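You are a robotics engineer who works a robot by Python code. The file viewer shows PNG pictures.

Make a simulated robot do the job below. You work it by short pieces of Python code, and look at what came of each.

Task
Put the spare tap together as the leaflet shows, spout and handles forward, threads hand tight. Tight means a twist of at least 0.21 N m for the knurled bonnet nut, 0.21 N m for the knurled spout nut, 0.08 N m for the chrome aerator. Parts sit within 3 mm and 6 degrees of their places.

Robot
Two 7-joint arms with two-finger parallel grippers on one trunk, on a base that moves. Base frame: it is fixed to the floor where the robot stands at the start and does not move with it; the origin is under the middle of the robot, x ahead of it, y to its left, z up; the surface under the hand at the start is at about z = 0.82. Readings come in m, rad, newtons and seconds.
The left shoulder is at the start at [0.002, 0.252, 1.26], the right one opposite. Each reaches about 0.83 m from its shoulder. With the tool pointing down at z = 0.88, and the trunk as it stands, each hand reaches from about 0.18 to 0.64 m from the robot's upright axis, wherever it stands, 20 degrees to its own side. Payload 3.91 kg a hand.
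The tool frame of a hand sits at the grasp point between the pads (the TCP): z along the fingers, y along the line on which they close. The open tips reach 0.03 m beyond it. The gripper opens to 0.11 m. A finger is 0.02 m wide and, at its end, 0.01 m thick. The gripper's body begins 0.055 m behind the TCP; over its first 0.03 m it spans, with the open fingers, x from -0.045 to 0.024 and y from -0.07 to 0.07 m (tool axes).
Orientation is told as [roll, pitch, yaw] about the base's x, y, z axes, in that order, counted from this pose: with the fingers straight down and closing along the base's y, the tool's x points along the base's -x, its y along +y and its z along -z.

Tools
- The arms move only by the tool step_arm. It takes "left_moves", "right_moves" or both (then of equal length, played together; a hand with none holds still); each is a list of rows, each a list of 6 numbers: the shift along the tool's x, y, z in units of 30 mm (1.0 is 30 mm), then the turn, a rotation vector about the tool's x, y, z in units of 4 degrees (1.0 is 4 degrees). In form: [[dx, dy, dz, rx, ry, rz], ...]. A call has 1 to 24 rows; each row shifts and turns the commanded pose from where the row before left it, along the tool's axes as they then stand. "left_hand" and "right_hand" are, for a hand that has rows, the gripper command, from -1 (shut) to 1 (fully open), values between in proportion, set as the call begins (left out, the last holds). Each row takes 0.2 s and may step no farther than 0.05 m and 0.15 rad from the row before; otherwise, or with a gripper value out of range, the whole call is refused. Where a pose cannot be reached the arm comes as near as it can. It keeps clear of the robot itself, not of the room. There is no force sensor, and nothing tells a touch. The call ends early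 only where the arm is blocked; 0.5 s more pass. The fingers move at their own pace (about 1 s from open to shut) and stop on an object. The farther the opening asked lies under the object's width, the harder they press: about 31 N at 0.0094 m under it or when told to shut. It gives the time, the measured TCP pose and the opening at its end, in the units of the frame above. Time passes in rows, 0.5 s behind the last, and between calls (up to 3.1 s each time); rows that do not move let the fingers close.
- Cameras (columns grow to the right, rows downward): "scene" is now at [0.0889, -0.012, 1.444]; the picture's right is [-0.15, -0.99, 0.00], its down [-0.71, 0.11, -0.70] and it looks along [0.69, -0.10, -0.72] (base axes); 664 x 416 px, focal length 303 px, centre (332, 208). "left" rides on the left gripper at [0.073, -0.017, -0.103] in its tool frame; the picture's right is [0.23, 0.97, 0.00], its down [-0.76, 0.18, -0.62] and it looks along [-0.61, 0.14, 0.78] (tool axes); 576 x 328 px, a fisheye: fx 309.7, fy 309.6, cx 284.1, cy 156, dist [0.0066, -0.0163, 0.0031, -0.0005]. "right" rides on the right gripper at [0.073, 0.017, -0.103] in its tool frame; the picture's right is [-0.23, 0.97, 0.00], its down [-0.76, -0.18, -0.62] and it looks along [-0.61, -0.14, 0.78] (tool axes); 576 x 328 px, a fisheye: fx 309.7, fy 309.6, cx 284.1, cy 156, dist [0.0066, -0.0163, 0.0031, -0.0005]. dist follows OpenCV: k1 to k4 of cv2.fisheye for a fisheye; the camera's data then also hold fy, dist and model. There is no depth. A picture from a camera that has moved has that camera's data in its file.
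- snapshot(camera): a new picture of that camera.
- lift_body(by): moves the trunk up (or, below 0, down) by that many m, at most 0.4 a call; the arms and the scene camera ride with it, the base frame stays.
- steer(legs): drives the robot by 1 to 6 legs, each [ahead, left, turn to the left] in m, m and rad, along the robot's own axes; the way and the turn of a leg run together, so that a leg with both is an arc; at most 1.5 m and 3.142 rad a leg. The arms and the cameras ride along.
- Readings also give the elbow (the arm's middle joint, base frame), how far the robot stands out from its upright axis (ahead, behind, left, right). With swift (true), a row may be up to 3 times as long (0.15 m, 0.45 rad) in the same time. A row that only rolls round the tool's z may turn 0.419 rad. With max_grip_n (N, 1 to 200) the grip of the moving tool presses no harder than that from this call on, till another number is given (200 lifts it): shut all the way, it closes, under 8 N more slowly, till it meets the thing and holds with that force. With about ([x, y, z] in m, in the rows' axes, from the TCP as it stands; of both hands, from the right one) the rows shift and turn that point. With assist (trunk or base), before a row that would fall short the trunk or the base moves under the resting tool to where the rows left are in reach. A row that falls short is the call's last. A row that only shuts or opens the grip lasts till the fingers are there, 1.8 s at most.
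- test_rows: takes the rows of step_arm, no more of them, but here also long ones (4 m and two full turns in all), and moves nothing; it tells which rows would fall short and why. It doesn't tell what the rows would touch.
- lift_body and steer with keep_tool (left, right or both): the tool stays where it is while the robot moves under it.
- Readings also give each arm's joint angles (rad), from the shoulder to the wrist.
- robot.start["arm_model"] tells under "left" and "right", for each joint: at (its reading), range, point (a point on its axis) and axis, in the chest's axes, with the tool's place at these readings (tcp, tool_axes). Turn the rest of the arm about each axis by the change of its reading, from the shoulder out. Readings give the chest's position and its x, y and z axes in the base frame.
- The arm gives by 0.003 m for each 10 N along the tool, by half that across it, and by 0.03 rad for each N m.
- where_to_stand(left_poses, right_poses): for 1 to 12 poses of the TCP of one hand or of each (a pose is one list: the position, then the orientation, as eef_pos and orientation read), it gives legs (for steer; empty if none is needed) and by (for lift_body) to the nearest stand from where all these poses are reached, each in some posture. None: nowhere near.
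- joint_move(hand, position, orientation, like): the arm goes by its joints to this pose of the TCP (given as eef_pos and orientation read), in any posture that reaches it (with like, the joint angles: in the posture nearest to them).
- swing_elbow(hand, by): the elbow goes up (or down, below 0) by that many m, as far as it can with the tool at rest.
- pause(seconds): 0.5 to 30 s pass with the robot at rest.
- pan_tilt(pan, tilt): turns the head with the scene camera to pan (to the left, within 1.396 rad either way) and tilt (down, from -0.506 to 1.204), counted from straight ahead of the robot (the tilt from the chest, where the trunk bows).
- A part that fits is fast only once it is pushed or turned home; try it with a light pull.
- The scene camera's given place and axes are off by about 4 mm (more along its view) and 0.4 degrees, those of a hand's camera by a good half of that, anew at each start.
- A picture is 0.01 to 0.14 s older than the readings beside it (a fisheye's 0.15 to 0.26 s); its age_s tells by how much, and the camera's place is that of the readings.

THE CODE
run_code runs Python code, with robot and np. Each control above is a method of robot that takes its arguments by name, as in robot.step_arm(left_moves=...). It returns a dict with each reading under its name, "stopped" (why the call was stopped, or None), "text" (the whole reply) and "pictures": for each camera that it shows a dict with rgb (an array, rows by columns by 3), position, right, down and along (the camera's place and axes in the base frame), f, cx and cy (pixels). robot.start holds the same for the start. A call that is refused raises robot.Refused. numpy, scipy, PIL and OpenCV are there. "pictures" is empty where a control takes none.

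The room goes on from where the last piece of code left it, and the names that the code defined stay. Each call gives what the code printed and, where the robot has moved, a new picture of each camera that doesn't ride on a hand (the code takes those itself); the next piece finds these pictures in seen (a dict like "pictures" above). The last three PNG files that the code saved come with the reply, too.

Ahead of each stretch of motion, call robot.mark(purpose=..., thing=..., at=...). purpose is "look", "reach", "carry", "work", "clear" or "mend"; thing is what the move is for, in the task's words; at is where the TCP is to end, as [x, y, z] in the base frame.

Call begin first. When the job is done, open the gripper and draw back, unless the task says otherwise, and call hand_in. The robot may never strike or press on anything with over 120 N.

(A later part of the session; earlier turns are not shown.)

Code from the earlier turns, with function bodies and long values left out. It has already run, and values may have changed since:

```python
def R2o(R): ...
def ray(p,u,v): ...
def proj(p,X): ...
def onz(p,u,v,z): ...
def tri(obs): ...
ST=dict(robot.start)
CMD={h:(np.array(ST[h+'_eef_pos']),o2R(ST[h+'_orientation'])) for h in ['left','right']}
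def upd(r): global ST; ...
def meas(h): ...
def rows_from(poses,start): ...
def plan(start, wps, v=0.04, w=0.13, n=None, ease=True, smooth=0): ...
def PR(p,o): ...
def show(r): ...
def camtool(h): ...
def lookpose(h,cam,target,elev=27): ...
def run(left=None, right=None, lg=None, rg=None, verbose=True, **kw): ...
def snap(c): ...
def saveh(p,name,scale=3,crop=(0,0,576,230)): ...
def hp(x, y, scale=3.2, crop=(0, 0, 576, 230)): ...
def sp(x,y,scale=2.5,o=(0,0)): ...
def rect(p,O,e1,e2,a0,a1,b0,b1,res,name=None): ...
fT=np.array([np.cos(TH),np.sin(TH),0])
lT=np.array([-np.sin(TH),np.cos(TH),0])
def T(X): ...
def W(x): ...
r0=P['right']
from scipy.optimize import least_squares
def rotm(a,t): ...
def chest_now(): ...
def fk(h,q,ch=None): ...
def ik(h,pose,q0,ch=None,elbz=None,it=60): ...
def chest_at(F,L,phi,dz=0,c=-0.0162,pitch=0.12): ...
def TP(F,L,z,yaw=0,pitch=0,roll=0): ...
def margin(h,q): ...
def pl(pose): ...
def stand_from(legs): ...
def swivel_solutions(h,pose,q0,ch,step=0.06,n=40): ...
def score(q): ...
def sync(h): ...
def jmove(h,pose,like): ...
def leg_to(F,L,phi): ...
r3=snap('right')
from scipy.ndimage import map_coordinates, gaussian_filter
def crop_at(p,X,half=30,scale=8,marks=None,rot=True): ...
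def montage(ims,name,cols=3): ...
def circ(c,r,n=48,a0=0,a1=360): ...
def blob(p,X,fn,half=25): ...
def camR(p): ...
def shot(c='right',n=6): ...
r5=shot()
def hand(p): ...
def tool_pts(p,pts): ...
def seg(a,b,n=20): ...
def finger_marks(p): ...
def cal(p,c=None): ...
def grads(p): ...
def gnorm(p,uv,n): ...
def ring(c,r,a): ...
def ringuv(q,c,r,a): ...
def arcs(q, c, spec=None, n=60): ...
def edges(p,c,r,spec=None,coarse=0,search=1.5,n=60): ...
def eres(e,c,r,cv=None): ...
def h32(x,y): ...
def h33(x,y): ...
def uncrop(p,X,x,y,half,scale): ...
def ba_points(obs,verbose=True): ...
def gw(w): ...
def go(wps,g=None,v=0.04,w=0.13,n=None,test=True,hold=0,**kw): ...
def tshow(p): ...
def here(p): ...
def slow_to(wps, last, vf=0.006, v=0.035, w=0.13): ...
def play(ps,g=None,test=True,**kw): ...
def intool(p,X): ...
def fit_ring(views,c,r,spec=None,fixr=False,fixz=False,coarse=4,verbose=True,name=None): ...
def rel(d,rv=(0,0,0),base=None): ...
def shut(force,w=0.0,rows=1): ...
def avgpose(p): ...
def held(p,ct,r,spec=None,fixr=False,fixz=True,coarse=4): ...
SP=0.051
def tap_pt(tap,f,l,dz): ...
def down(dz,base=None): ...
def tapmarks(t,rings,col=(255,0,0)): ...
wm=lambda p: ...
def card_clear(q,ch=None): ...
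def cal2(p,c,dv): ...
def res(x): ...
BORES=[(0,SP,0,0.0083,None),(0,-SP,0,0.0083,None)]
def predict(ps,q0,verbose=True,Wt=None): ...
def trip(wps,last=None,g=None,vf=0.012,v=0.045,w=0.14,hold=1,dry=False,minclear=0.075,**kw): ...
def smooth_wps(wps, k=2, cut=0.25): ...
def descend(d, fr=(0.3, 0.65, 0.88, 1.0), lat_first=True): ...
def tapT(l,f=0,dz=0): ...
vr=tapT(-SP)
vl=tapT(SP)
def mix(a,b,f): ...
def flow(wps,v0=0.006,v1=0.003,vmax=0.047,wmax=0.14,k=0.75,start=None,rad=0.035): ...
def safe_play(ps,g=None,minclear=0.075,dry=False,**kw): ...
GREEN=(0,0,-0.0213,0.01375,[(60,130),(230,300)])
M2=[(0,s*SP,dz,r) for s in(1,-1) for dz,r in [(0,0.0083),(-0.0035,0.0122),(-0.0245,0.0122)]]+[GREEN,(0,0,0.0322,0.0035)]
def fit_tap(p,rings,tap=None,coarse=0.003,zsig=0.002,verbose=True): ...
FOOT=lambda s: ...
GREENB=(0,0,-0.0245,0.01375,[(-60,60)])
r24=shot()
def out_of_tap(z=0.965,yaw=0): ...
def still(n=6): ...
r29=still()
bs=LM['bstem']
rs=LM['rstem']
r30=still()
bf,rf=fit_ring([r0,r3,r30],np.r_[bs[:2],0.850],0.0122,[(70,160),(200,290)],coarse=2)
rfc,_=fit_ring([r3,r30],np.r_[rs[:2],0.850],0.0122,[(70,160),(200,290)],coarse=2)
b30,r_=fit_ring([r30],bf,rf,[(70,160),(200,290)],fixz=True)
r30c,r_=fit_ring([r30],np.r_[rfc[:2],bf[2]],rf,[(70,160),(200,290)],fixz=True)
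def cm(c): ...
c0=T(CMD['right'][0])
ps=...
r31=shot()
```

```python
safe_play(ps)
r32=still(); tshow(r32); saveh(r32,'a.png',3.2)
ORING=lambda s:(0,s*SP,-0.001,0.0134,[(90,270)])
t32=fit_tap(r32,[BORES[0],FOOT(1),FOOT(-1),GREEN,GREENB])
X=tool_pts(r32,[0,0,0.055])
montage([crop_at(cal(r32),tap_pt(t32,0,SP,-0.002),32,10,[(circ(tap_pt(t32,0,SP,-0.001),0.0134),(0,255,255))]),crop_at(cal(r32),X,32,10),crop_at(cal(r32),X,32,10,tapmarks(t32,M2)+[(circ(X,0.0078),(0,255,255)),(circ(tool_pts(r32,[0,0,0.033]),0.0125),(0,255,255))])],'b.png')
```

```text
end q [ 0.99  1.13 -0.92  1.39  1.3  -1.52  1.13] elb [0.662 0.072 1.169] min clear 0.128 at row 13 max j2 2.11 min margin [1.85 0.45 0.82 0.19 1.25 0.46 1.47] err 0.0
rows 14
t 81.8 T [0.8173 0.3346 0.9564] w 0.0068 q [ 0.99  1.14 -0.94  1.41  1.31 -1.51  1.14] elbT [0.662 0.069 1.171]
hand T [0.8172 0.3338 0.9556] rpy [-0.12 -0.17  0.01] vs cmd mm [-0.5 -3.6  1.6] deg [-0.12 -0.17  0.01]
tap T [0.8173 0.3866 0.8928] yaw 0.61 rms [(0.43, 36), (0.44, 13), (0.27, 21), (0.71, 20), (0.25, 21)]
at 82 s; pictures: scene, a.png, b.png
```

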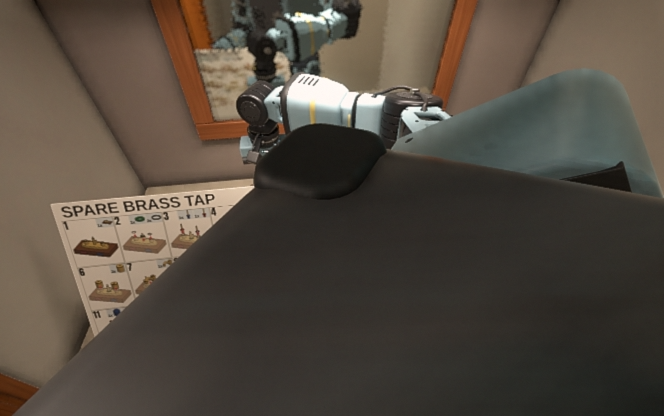

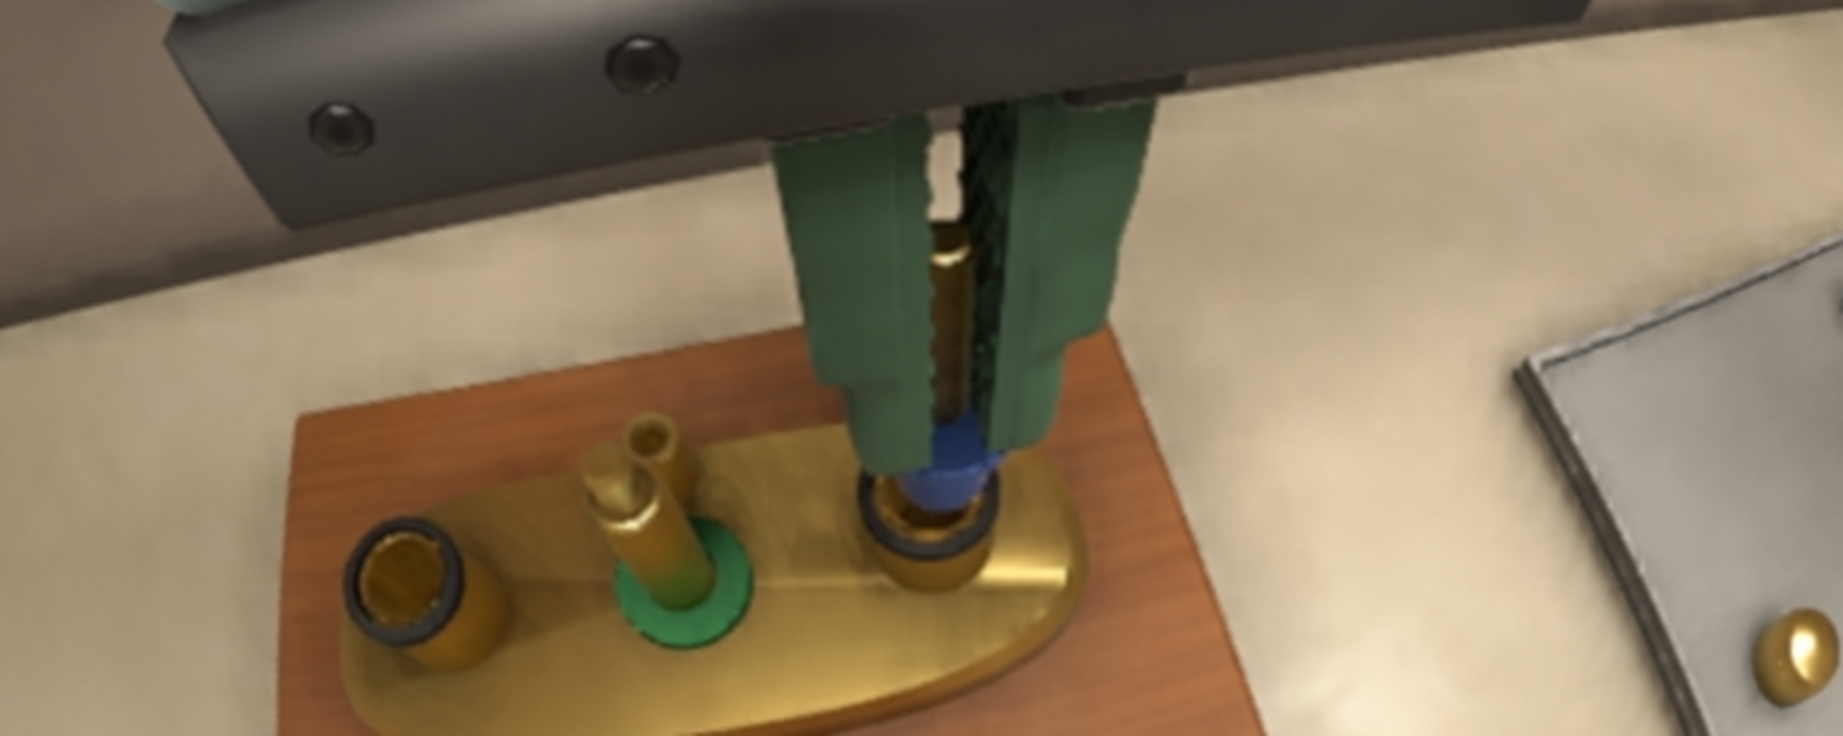

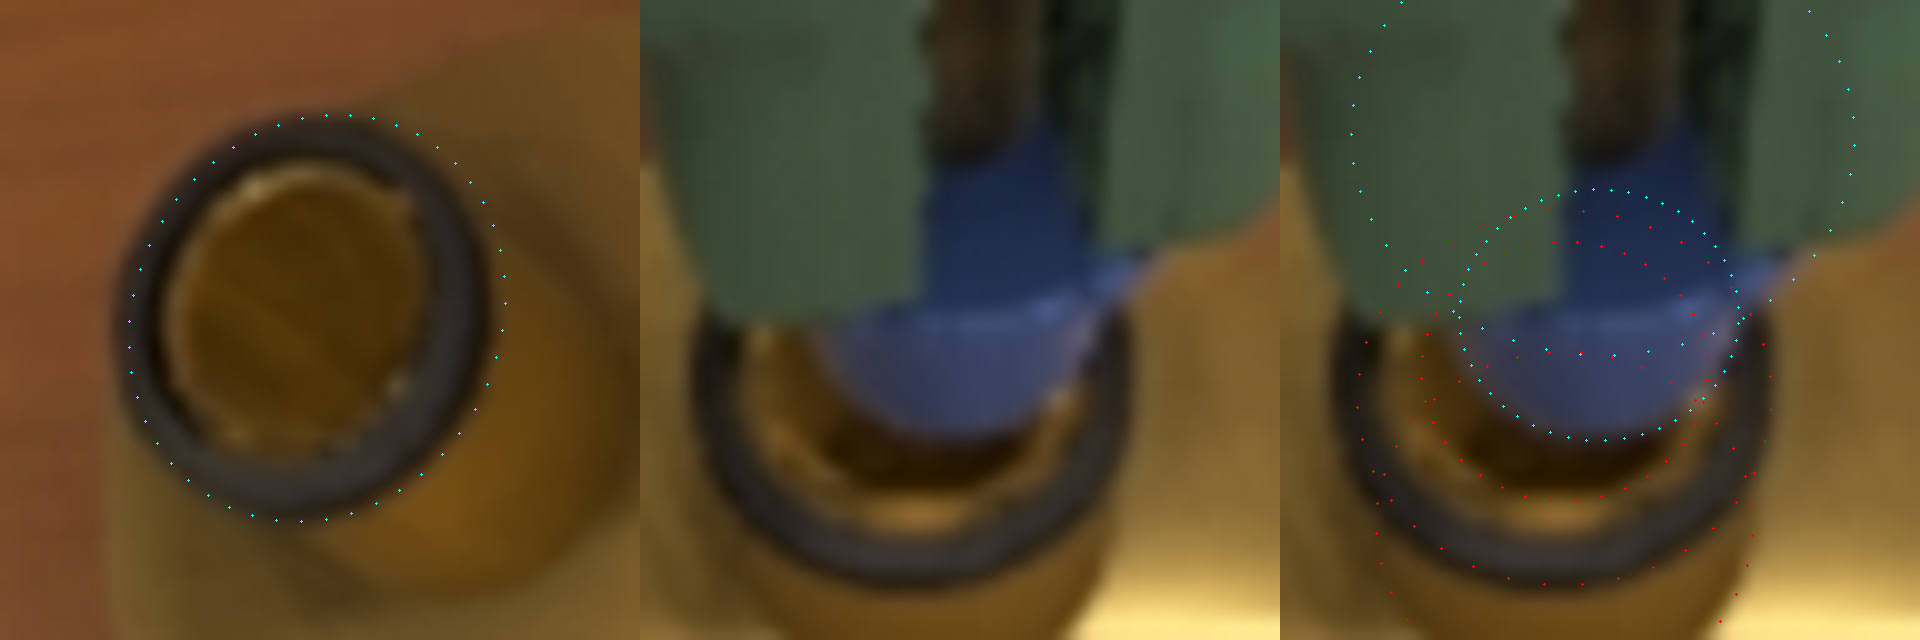

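```python
def torus_fit(views,s,R_=0.01155,rt=0.0015):
    x=np.array([0,0,-0.0015,0,0,R_]); a=np.radians(np.arange(0,360,5))
    def model(x,p,t,a):
        q=cal(p); c=tap_pt(t,x[0],s*SP+x[1],x[2]); 
        def P_(a): 
            X=ring(c,x[5],a); X[:,2]+=(X-c)@fT*x[3]+(X-c)@lT*x[4]; return X
        X=P_(a); uv=proj(q,X); tt=proj(q,P_(a+0.01))-uv; tt/=np.linalg.norm(tt,axis=1,keepdims=True); n=np.c_[tt[:,1],-tt[:,0]]; n*=np.sign(((uv-proj(q,c))*n).sum(1))[:,None]
        return uv+n*(rt*310/np.linalg.norm(X-q['position'],axis=1))[:,None],n
    for it in range(3):
        E=[]
        for p,t,spec in views:
            aa=arcs(cal(p),tap_pt(t,0,s*SP,0),spec,72); uv,n=model(x,p,t,aa); ds=np.arange(-2,2.01,.1)
            P2=uv[:,None]+ds[None,:,None]*n[:,None]; chan=p['rgbf'][...,0]-p['rgbf'][...,2]
            v=map_coordinates(gaussian_filter(p['rgbf'][...,0]+0*chan,0.5),[P2[...,1],P2[...,0]],order=3); g=gaussian_filter(np.gradient(v,axis=1),(0,3),mode='nearest'); i=g.argmax(1); ok=(i>1)&(i<len(ds)-2)
            E.append((p,t,aa[ok],(uv+ds[i][:,None]*n)[ok],n[ok]))
        f=lambda x:np.concatenate([((model(x,p,t,aa)[0]-uv)*n).sum(1) for p,t,aa,uv,n in E]+[[(x[5]-R_)/0.0005]])
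        so=least_squares(f,x,x_scale=[.001,.001,.001,.1,.1,.001],loss='soft_l1',f_scale=0.3); x=so.x
    print('ring',s,'f,l,dz mm',np.round(x[:3]*1000,2),'tilt deg',np.round(np.degrees(x[3:5]),1),'R',round(x[5]*1000,2),'rms',round(np.sqrt(np.mean(so.fun**2)),2),[len(e[2]) for e in E])
    return x
FB=lambda s:(0,s*SP,0,0.0083,[(100,260)])
t32=fit_tap(r32,[FB(1),(0,-SP,0,0.0083,[(-50,50)]),FOOT(1),FOOT(-1),GREEN,GREENB]); t29=fit_tap(r29,[FB(1),FB(-1),FOOT(1),FOOT(-1),GREEN,GREENB]); t24=fit_tap(r24,[BORES[0],FB(-1),FOOT(1),FOOT(-1),GREEN,GREENB])
torus_fit([(r29,t29,None),(r32,t32,None)],1); torus_fit([(r29,t29,None),(r24,t24,None)],-1); torus_fit([(r29,t29,None),(r32,t32,[(-80,80)])],-1);
```

```text
tap T [0.817  0.3866 0.8935] yaw 0.78 rms [(0.32, 10), (0.34, 17), (0.58, 17), (0.31, 21), (0.69, 20), (0.3, 21)]
tap T [0.8166 0.3877 0.8946] yaw 0.67 rms [(0.22, 7), (0.62, 10), (0.45, 19), (0.51, 17), (0.61, 22), (0.22, 21)]
tap T [0.816  0.387  0.8949] yaw 0.48 rms [(0.34, 55), (0.67, 10), (0.47, 16), (0.3, 20), (0.77, 21), (0.19, 21)]
ring 1 f,l,dz mm [-0.14  0.43 -0.7 ] tilt deg [2.9 1.3] R 11.65 rms 0.2 [71, 72]
ring -1 f,l,dz mm [-0.48  0.97 -0.48] tilt deg [ 2.8 -2.6] R 11.51 rms 0.33 [72, 72]
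ring -1 f,l,dz mm [-0.5   0.73 -0.87] tilt deg [ 1.8 -3.2] R 11.55 rms 0.2 [72, 33]
at 82 s; pictures: none, as the robot has not moved
```

```python
hb,rr=held(r32,[0,0,0.055],0.008,[(-65,65)],fixr=True,coarse=2)
hb2,rr=held(r32,[0,0,0.055],0.008,[(-70,70)],coarse=2)
d=intool(r32,tap_pt(t32,0,-SP,0))-hb; print('gap to rim',d)
# flange underside is at tool z ~0.0355
seat=intool(r32,tap_pt(t32,0,-SP,0))[2]-0.0355; print(seat)
```

```text
held [-0.0003  0.0003  0.055 ] r 0.008
held [-0.0004  0.0003  0.055 ] r 0.0081
gap to rim [0.     0.0016 0.007 ]
0.026522447860830065
at 82 s; pictures: none, as the robot has not moved
```

```python
def lag():
    # how far the hand stands above its command (m); about 0.002 when free
    return (ST['right_eef_pos'][2]+fk('right',ST['right_joint angles'])[0][2])/2-CMD['right'][0][2]
print('free lag',lag())
play(descend([0,0.0016,0.012],fr=(0.15,0.35,0.6,0.8,1.0)),test=False); print('lag',lag())
if lag()<0.0045:
    play([down(0.006),down(0.012),down(0.0155),down(0.018)],test=False); print('lag',lag())
r33=still(); tshow(r33); saveh(r33,'a.png',3.2)
t33=fit_tap(r33,[FB(1),ORING(1),FOOT(1),FOOT(-1),GREEN,GREENB]); print(intool(r33,tap_pt(t33,0,-SP,0)))
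```

```text
free lag 0.0032029422257215945
t 83.5 T [0.8176 0.3377 0.9502] w 0.0069 q [ 0.99  1.12 -0.94  1.38  1.29 -1.51  1.13] elbT [0.662 0.075 1.168]
lag 0.008432873608317015
hand T [0.8183 0.3382 0.9506] rpy [-0.36 -0.33 -0.14] vs cmd mm [ 0.5 -0.9  8.6] deg [-0.36 -0.33 -0.14]
tap T [0.8173 0.3873 0.8966] yaw 0.65 rms [(0.93, 7), (0.31, 31), (0.42, 16), (0.58, 20), (0.5, 23), (0.3, 21)]
[ 0.0007 -0.0016  0.0541]
at 84 s; pictures: scene, a.png
```

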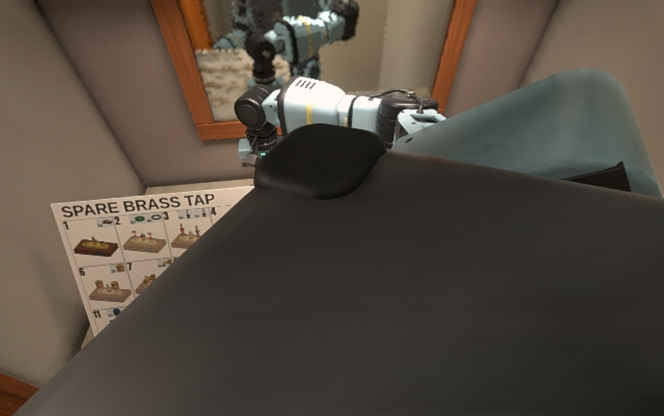

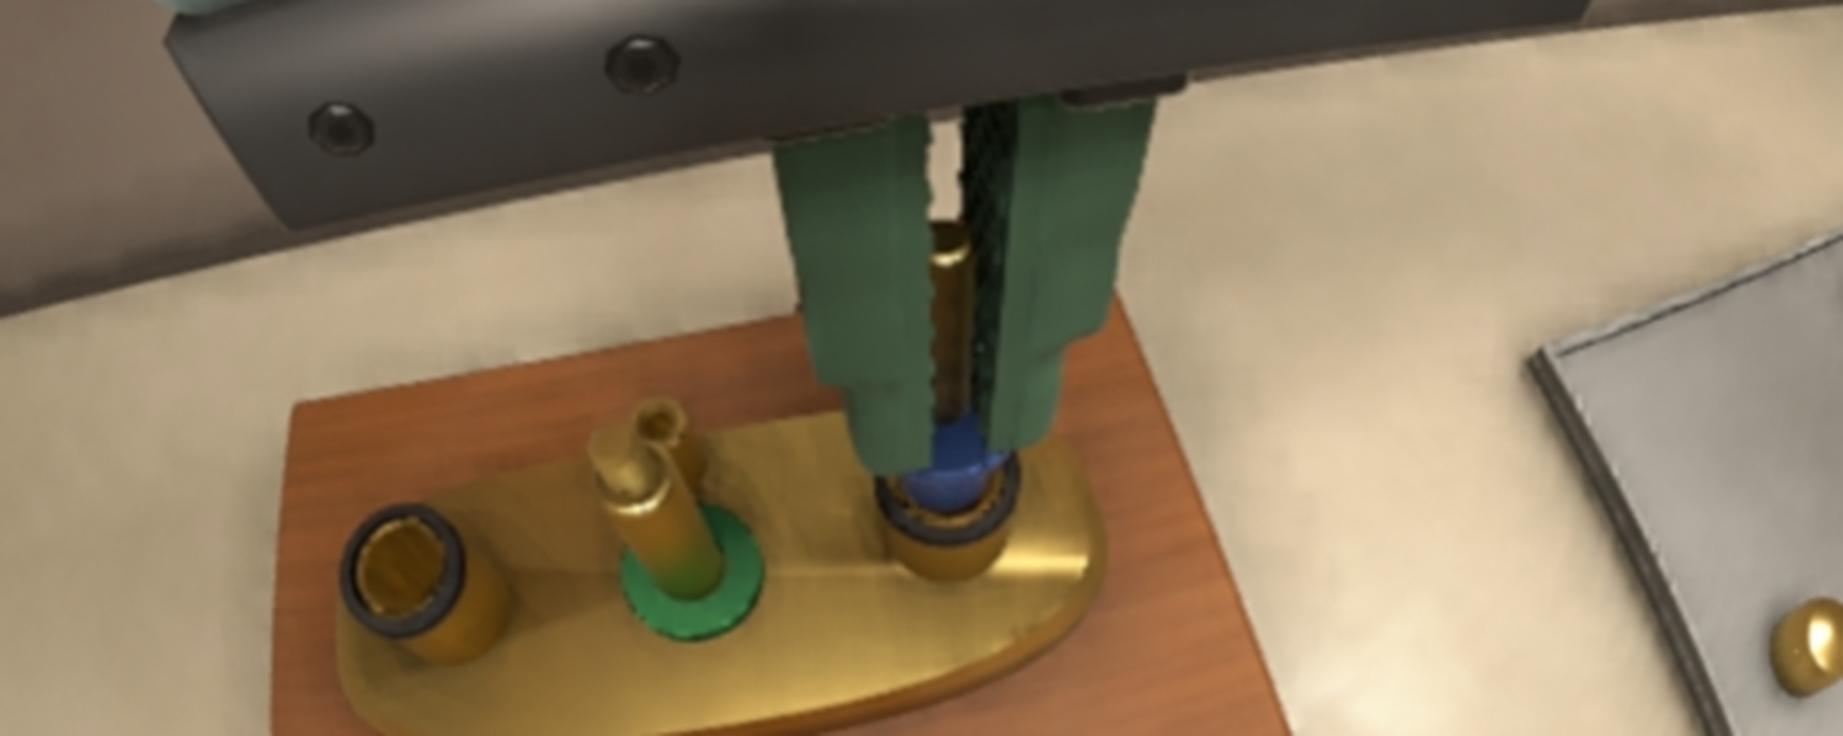

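```python
robot.mark(purpose='mend',thing='blue cartridge',at=[float(x) for x in W([vr[0],vr[1],0.929])])
play([rel([0.0002,-0.0004,-0.0055]),rel([0.0006,-0.0012,-0.0075]),rel([0.0006,-0.0012,-0.0075])],test=False); print(lag())
r34=still(); tshow(r34)
REF_R=[ORING(1),(0,-SP,-0.001,0.0134,[(-75,75)]),FOOT(1),FOOT(-1),GREEN,GREENB]
t34=fit_tap(r34,REF_R); 
hb,rr=held(r34,[0,0,0.055],0.008,[(-65,65)],fixr=True,coarse=1)
print('gap',intool(r34,tap_pt(t34,0,-SP,0))-hb)
for p in (r32,r33): t=fit_tap(p,REF_R); print('gap',intool(p,tap_pt(t,0,-SP,0))-hb)
X=tool_pts(r34,hb)
montage([crop_at(cal(p),X,28,11,m) for p,m in ((r34,None),(r34,tapmarks(t34,M2)+[(circ(X,0.008),(0,255,255))]))]+[crop_at(cal(r33),tool_pts(r33,hb),28,11)],'b.png')
```

```text
t 84.9 T [0.8173 0.3394 0.9536] w 0.0068 q [ 0.99  1.13 -0.94  1.39  1.3  -1.51  1.14] elbT [0.663 0.071 1.168]
0.0038193616080828274
hand T [0.8168 0.3371 0.9516] rpy [ 0.06 -0.22  0.02] vs cmd mm [-0.3 -0.8  2.1] deg [ 0.06 -0.22  0.02]
tap T [0.8161 0.3868 0.8946] yaw 0.6 rms [(0.33, 31), (0.5, 24), (0.32, 16), (0.29, 20), (0.5, 13), (0.53, 19)]
held [-0.0005 -0.0001  0.055 ] r 0.008
gap [ 0.0009 -0.0012  0.002 ]
tap T [0.8169 0.3869 0.8939] yaw 0.63 rms [(0.3, 31), (0.56, 24), (0.29, 16), (0.2, 21), (0.66, 13), (0.64, 21)]
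gap [0.0005 0.0024 0.0066]
tap T [0.8177 0.3878 0.8954] yaw 0.6 rms [(0.34, 31), (0.6, 24), (0.45, 17), (0.28, 20), (0.73, 18), (0.51, 19)]
gap [ 0.0009 -0.0009  0.0003]
at 85 s; pictures: scene, b.png
```

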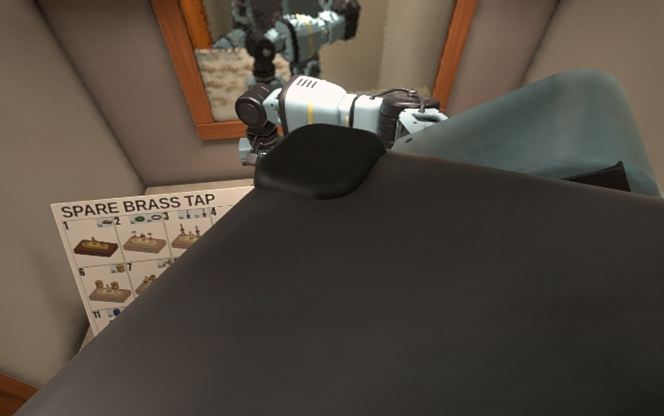

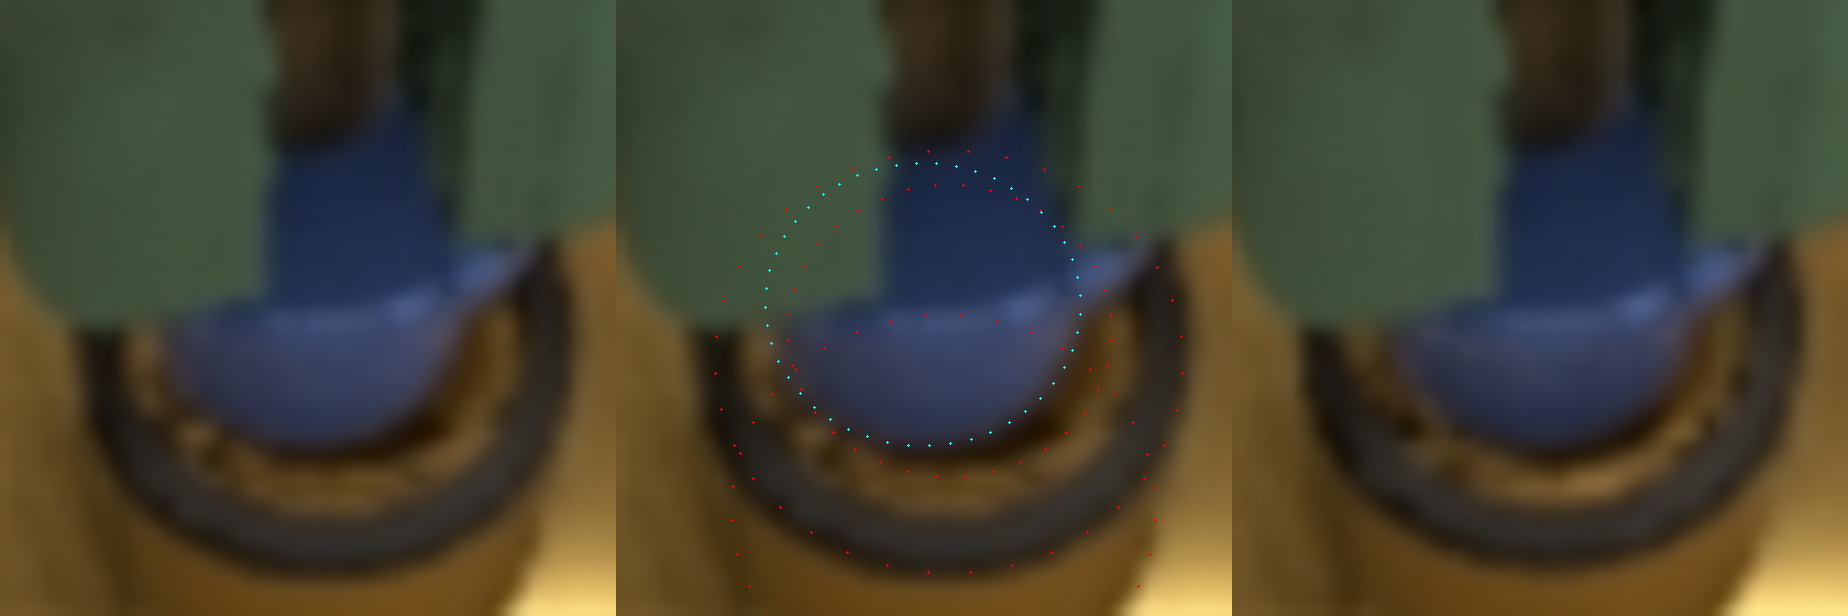

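```python
def wiggle_in(d,z0,z1,rad=0.0006,n=6,pre=2):
    # shift sideways by d, come down to z0, then circle while pressing on to z1 (tool axes)
    ps=[rel([d[0]*min(1,(i+1)/max(pre-1,1)),d[1]*min(1,(i+1)/max(pre-1,1)),z0*(i+1)/pre]) for i in range(pre)]
    for i in range(n):
        a=2*np.pi*i/n; rr=rad*(1 if i<n-1 else 0)
        ps.append(rel([d[0]+rr*np.cos(a*n/(n-1)),d[1]+rr*np.sin(a*n/(n-1)),z0+(z1-z0)*(i+1)/n]))
    return ps
robot.mark(purpose='carry',thing='blue cartridge',at=[float(x) for x in W([vr[0],vr[1],0.929])])
play(wiggle_in([0.0009,-0.0012],0.002,0.0065),test=False); print('lag',lag())
r35=still(); tshow(r35); t35=fit_tap(r35,REF_R); print('gap',intool(r35,tap_pt(t35,0,-SP,0))-hb)
montage([crop_at(cal(r35),tool_pts(r35,hb),28,11)],'b.png')
```

```text
t 87.2 T [0.8168 0.3365 0.9465] w 0.0068 q [ 0.98  1.13 -0.94  1.4   1.29 -1.49  1.14] elbT [0.659 0.071 1.167]
lag 0.0035681427533399424
hand T [0.8174 0.3361 0.945 ] rpy [-0.09 -0.35  0.05] vs cmd mm [ 1.2 -0.5  2. ] deg [-0.09 -0.35  0.05]
tap T [0.8179 0.387  0.8944] yaw 0.64 rms [(0.35, 31), (0.67, 22), (0.37, 16), (0.23, 21), (0.59, 16), (0.39, 19)]
gap [-0.0002  0.     -0.0044]
at 88 s; pictures: scene, b.png
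```

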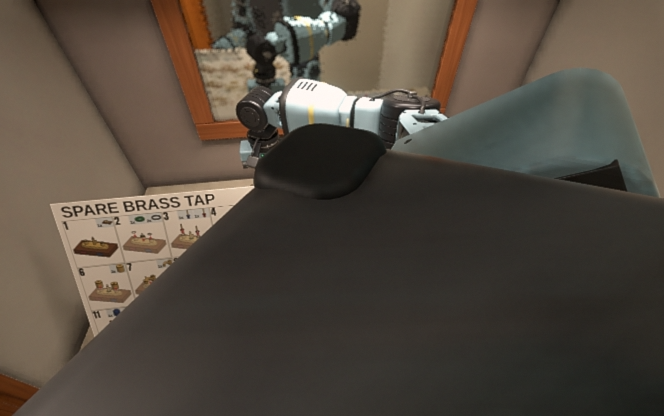

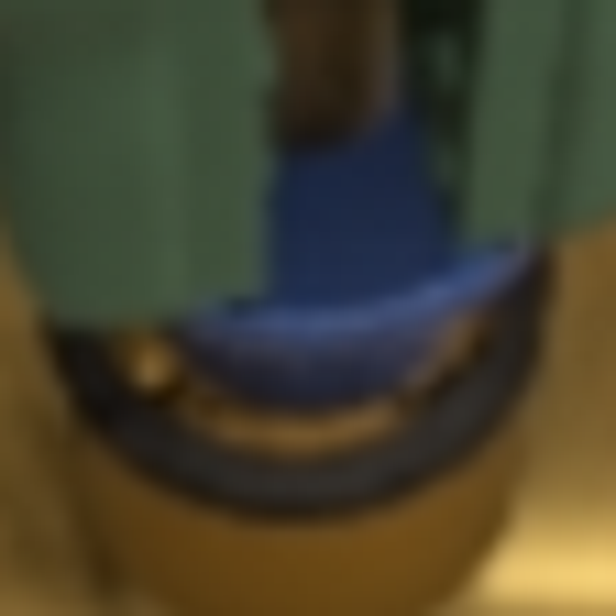

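```python
play([down(z) for z in (0.005,0.011,0.015,0.018,0.0205)],test=False); print('lag',lag())
r36=still(); tshow(r36); t36=fit_tap(r36,[ORING(1),FOOT(1),FOOT(-1),GREEN,GREENB]); print('rim in tool',intool(r36,tap_pt(t36,0,-SP,0)))
saveh(r36,'a.png',3.2)
```

```text
t 88.9 T [0.8159 0.3359 0.9303] w 0.0068 q [ 0.96  1.11 -0.94  1.37  1.28 -1.46  1.13] elbT [0.662 0.072 1.16 ]
lag 0.00848315750492612
hand T [0.8159 0.3379 0.9299] rpy [ 0.08 -0.37  0.01] vs cmd mm [-0.3  1.2  7.4] deg [ 0.08 -0.37  0.01]
tap T [0.816  0.3884 0.8959] yaw 0.63 rms [(0.39, 31), (0.45, 16), (0.63, 21), (0.55, 22), (0.29, 21)]
rim in tool [-0.0004 -0.0005  0.034 ]
at 89 s; pictures: scene, a.png
```

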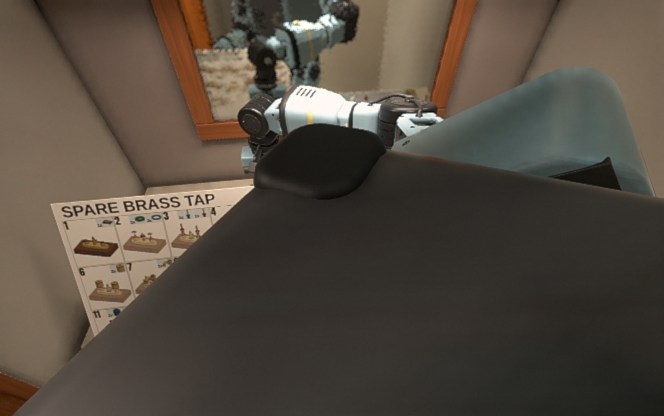

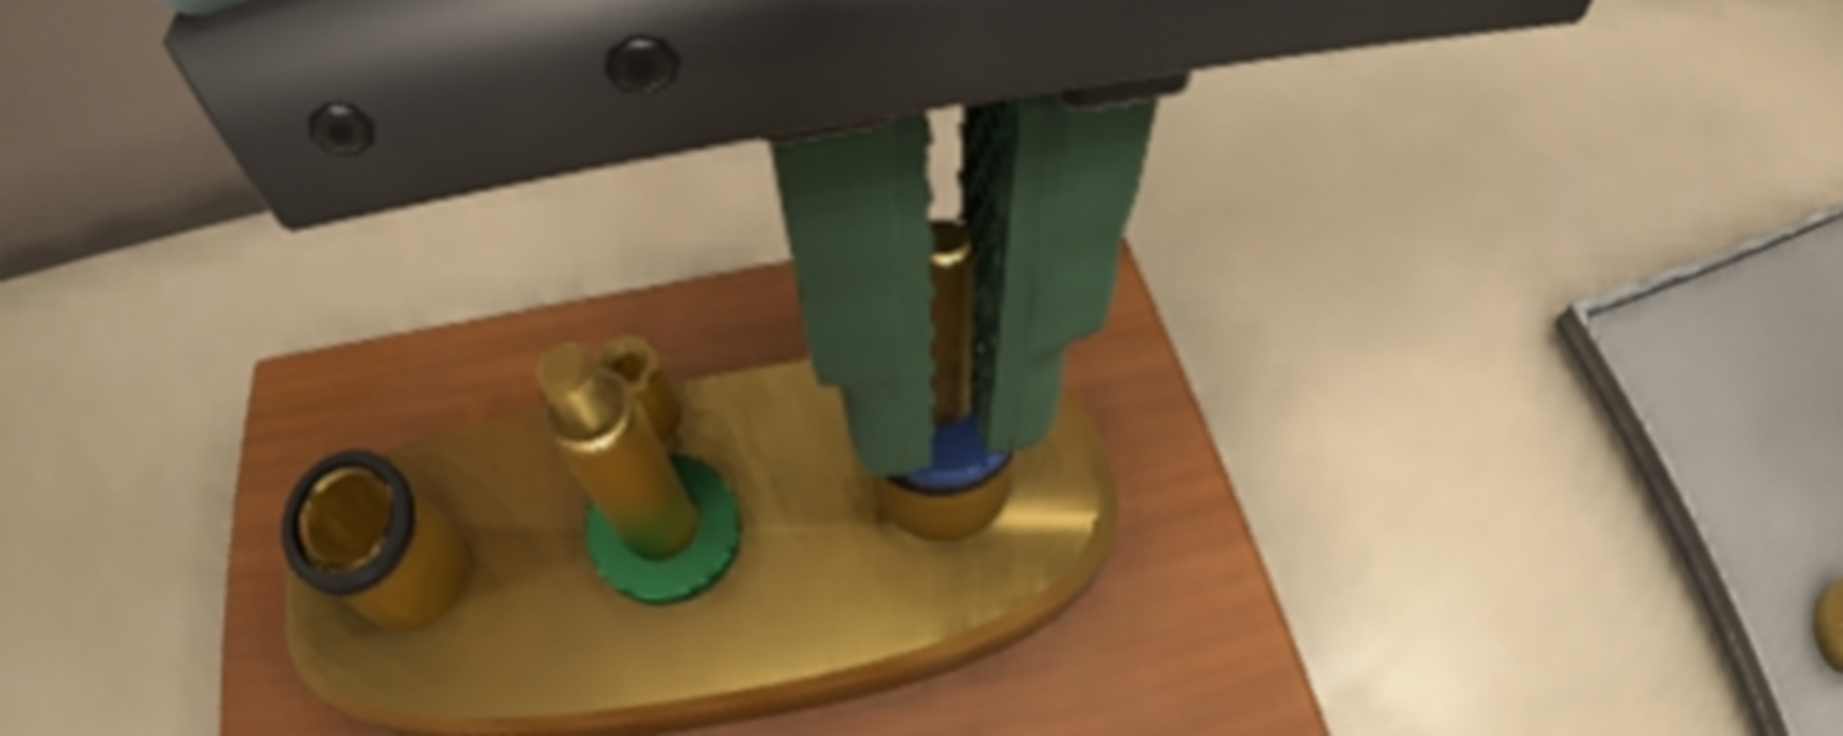

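```python
c0=T(CMD['right'][0]); rc=T(r30c); print(rc)
def sim(pss,q0=None):
    q=np.array(ST['right_joint angles']) if q0 is None else q0
    for ps in pss:
        out=predict(ps,q); q=out[-1][0]
    return q
for vo,vb in [([(0.79,0.18,0.975),(0.62,0.10,0.95)],[(0.65,0.11,0.965),(0.79,0.19,0.99)]),([(0.79,0.18,0.975),(0.66,0.02,0.96),(0.60,0.08,0.945)],[(0.65,0.11,0.965),(0.79,0.19,0.99)]),([(0.79,0.18,0.975),(0.62,0.10,0.95)],[(0.62,0.04,0.965),(0.74,0.06,0.98),(0.81,0.2,0.99)])]:
    p1=flow([TP(c0[0],c0[1],0.975)]+[TP(*v) for v in vo]+[TP(rc[0],rc[1],0.93),TP(rc[0],rc[1],0.88)],rad=0.02)
    p2=flow([TP(rc[0],rc[1],0.925)]+[TP(*v) for v in vb]+[TP(vl[0],vl[1],1.0),TP(vl[0],vl[1],0.925)],rad=0.02,start=p1[-1])
    sim([p1,p2]); print()
```

```text
[0.5987 0.1027 0.8488]
end q [ 0.6   1.84 -1.49  2.29  0.98 -0.7   1.7 ] elb [ 0.598 -0.083  1.316] min clear 0.117 at row 0 max j2 2.02 min margin [1.75 0.55 1.08 0.16 1.28 0.48 1.3 ] err 0.0
end q [ 1.1   0.78 -0.92  1.04  1.12 -1.54  1.08] elb [0.649 0.181 1.137] min clear 0.065 at row 16 max j2 2.01 min margin [1.75 0.56 1.09 0.16 1.26 0.33 1.31] err 0.0

end q [ 0.65  1.84 -1.53  2.29  0.99 -0.71  1.69] elb [ 0.596 -0.087  1.314] min clear 0.117 at row 0 max j2 2.14 min margin [1.8  0.43 1.03 0.13 1.22 0.48 1.31] err 0.0
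end q [ 1.12  0.8  -0.97  1.04  1.15 -1.52  1.09] elb [0.651 0.18  1.142] min clear 0.069 at row 16 max j2 2.0 min margin [1.78 0.57 1.04 0.16 1.27 0.35 1.33] err 0.0

end q [ 0.6   1.84 -1.49  2.29  0.98 -0.7   1.7 ] elb [ 0.598 -0.083  1.316] min clear 0.117 at row 0 max j2 2.02 min margin [1.75 0.55 1.08 0.16 1.28 0.48 1.3 ] err 0.0
end q [ 1.07  0.77 -0.84  1.04  1.06 -1.57  1.07] elb [0.645 0.183 1.13 ] min clear 0.059 at row 18 max j2 2.16 min margin [1.73 0.41 1.09 0.15 1.09 0.3  1.31] err 0.0
at 89 s; pictures: none, as the robot has not moved
```

```python
PICKS=dict(red=(0.5987,0.1027,0.88),w1=(0.506,-0.004,0.857),w2=(0.508,-0.215,0.857),b1=(0.646,-0.02,0.858),b2=(0.795,-0.044,0.858),slA=(0.5656,-0.245,0.875),slB=(0.808,-0.223,0.875),spout=(0.78,-0.17,0.875),aer=(0.745,-0.267,0.858),rcap=(0.536,-0.063,0.858),knob=(0.543,-0.165,0.858),rod=(0.70,-0.25,0.93))
for ez in (1.19,1.22):
    q0,e=ik('right',CMD['right'],ST['right_joint angles'],elbz=ez); print(ez,np.round(q0,2))
    for k,t in PICKS.items():
        p1=flow([TP(c0[0],c0[1],0.975),TP(0.78,0.18,0.975),TP(t[0],t[1],max(t[2]+0.04,0.93)),TP(*t)],rad=0.03)
        p2=flow([TP(t[0],t[1],max(t[2]+0.04,0.93)),TP(0.78,0.18,0.98),TP(vl[0],vl[1],0.99),TP(vl[0],vl[1],0.925)],rad=0.03,start=p1[-1])
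        o1=predict(p1,q0,False); o2=predict(p2,o1[-1][0],False)
        print('  ',k,np.round(o1[-1][0],2),'margin',np.round(np.min([margin('right',q) for q,e in o1+o2],0),2),'err',round(max(e for q,e in o1+o2),3),'back',round(T(fk('right',o2[-1][0])[2][3])[2],3),card_clear(o2[-1][0])[0])
```

```text
1.19 [ 1.18  1.15 -1.31  1.34  1.42 -1.33  1.15]
   red [ 0.94  1.85 -1.76  2.29  1.01 -0.78  1.62] margin [1.65 0.62 0.8  0.17 1.33 0.49 1.38] err 0.0 back 1.17 0.09
   w1 [ 1.24  2.12 -2.41  2.36  0.58 -0.63  1.62] margin [1.68 0.31 0.15 0.02 1.32 0.47 1.38] err 0.0 back 1.166 0.087
   w2 [ 1.33  2.48 -2.49  1.84  1.66 -0.41  0.11] margin [1.64 0.   0.07 0.34 1.12 0.45 1.8 ] err 0.005 back 1.161 0.083
   b1 [ 1.01  1.98 -1.99  2.    1.32 -0.51  1.05] margin [1.65 0.44 0.57 0.41 1.3  0.49 1.79] err 0.0 back 1.17 0.089
   b2 [ 1.06  1.77 -1.89  1.4   1.97 -0.69  0.38] margin [1.65 0.66 0.67 0.74 0.89 0.49 1.79] err 0.0 back 1.17 0.09
   slA [ 1.41  2.48 -2.35  1.67  1.81 -0.63 -0.08] margin [1.56 0.04 0.22 0.46 1.03 0.47 1.79] err 0.0 back 1.166 0.087
   slB [ 1.67  1.8  -2.57  0.8   2.45 -0.91 -0.37] margin [1.29 0.58 0.   0.74 0.41 0.48 1.79] err 0.018 back 1.167 0.087
   spout [ 1.35  1.91 -2.22  1.2   2.18 -0.77 -0.06] margin [1.61 0.54 0.35 0.72 0.68 0.48 1.79] err 0.0 back 1.168 0.088
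   aer [ 1.76  2.03 -2.52  0.91  2.18 -0.89 -0.36] margin [1.21 0.44 0.05 0.7  0.68 0.47 1.79] err 0.0 back 1.165 0.086
   rcap [ 1.22  2.23 -2.36  2.2   0.89 -0.5   1.21] margin [1.66 0.23 0.2  0.18 1.31 0.48 1.79] err 0.0 back 1.167 0.088
   knob [ 1.24  2.34 -2.42  1.94  1.48 -0.37  0.47] margin [1.67 0.11 0.14 0.34 1.26 0.48 1.79] err 0.0 back 1.167 0.088
   rod [ 1.42  2.27 -2.1   1.35  1.98 -0.91 -0.15] margin [1.55 0.26 0.46 0.65 0.88 0.48 1.79] err 0.0 back 1.167 0.088
1.22 [ 1.45  1.16 -1.69  1.34  1.55 -1.22  1.16]
   red [ 1.34  1.89 -2.08  2.29  1.02 -0.89  1.53] margin [1.42 0.59 0.48 0.17 1.3  0.63 1.48] err 0.0 back 1.204 0.112
   w1 [ 1.5   2.32 -2.5   2.36  0.74 -0.8   1.3 ] margin [1.43 0.17 0.07 0.02 1.31 0.62 1.71] err 0.0 back 1.202 0.111
   w2 [ 1.33  2.49 -2.49  1.84  1.65 -0.42  0.11] margin [1.44 0.   0.08 0.34 1.12 0.45 1.8 ] err 0.012 back 1.162 0.084
   b1 [ 1.44  2.1  -2.22  2.    1.27 -0.74  0.94] margin [1.42 0.36 0.35 0.41 1.3  0.62 1.78] err 0.0 back 1.203 0.112
   b2 [ 1.49  1.82 -2.17  1.4   1.81 -0.8   0.43] margin [1.42 0.63 0.39 0.74 1.06 0.63 1.78] err 0.0 back 1.203 0.112
   slA [ 1.48  2.54 -2.31  1.67  1.72 -0.71 -0.05] margin [1.44 0.   0.25 0.46 1.1  0.53 1.79] err 0.012 back 1.18 0.096
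   slB [ 1.96  1.92 -2.51  0.79  2.03 -1.03 -0.25] margin [1.01 0.53 0.05 0.74 0.84 0.61 1.78] err 0.0 back 1.2 0.11
   spout [ 1.69  2.02 -2.27  1.2   1.86 -0.93  0.04] margin [1.27 0.48 0.29 0.72 1.   0.62 1.78] err 0.0 back 1.202 0.111
   aer [ 1.94  2.13 -2.38  0.91  1.86 -1.02 -0.29] margin [1.03 0.37 0.18 0.7  1.01 0.61 1.78] err 0.0 back 1.201 0.11
   rcap [ 1.49  2.42 -2.4   2.2   1.01 -0.73  0.93] margin [1.43 0.08 0.17 0.18 1.31 0.62 1.78] err 0.0 back 1.202 0.111
   knob [ 1.44  2.51 -2.38  1.94  1.39 -0.61  0.4 ] margin [1.44 0.   0.18 0.34 1.31 0.57 1.78] err 0.008 back 1.191 0.103
   rod [ 1.64  2.35 -2.04  1.35  1.72 -1.09 -0.09] margin [1.32 0.19 0.53 0.65 1.13 0.62 1.78] err 0.0 back 1.202 0.111
at 89 s; pictures: none, as the robot has not moved
```

```python
robot.mark(purpose='clear',thing='blue cartridge',at=[float(x) for x in W([c0[0],c0[1],0.975])])
play([down(-0.003),down(-0.005)],g=0.028,test=False)
play(flow([TP(c0[0],c0[1],0.975)],v0=0.01,v1=0.02),test=False)
r=upd(robot.swing_elbow(hand='right',by=0.035)); print(T(r['right_elbow']),r['right_joint angles'])
r37=shot(); tshow(r37); saveh(r37,'a.png',3.2)
robot.mark(purpose='reach',thing='red cartridge',at=[float(x) for x in W([rc[0],rc[1],0.881])])
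ps=flow([TP(0.78,0.19,0.97),TP(0.625,0.105,0.945),TP(rc[0],rc[1]-0.001,0.935),TP(rc[0],rc[1]-0.001,0.903)],v0=0.015,v1=0.005,rad=0.015)
safe_play(ps+ps[-1:])
r38=still(); tshow(r38); saveh(r38,'b.png',3.2)
c38,r_=fit_ring([r38],r30c,0.0127,[(70,160),(200,290)],fixz=True,coarse=8); print(intool(r38,c38))
```

```text
t 90.3 T [0.8163 0.336  0.9301] w 0.028 q [ 0.96  1.12 -0.94  1.36  1.29 -1.47  1.12] elbT [0.662 0.072 1.16 ]
t 91.4 T [0.8163 0.3345 0.979 ] w 0.028 q [ 1.01  1.16 -0.9   1.43  1.32 -1.57  1.14] elbT [0.664 0.068 1.178]
[0.6739 0.0656 1.2115] [1.295, 1.213, -1.307, 1.435, 1.452, -1.442, 1.171]
hand T [0.8164 0.335  0.9781] rpy [ 0.12  0.07 -0.09] vs cmd mm [ 0.1 -1.6  3.1] deg [ 0.12  0.07 -0.09]
end q [ 1.01  1.92 -1.76  2.35  1.07 -0.83  1.55] elb [ 0.569 -0.116  1.31 ] min clear 0.142 at row 5 max j2 2.0 min margin [1.69 0.57 0.81 0.13 1.34 0.58 1.45] err 0.0
rows 12
t 95.1 T [0.599  0.1013 0.9052] w 0.028 q [ 1.03  1.92 -1.77  2.34  1.08 -0.85  1.54] elbT [ 0.568 -0.118  1.307]
hand T [0.6006 0.1033 0.904 ] rpy [-0.04  0.04  0.08] vs cmd mm [1.9 1.7 1. ] deg [-0.04  0.04  0.08]
ring T [0.5998 0.1021 0.8488] r 0.01248 rms [(0.12, 30)]
[ 0.0008 -0.0012  0.0552]
at 96 s; pictures: scene, a.png, b.png
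```

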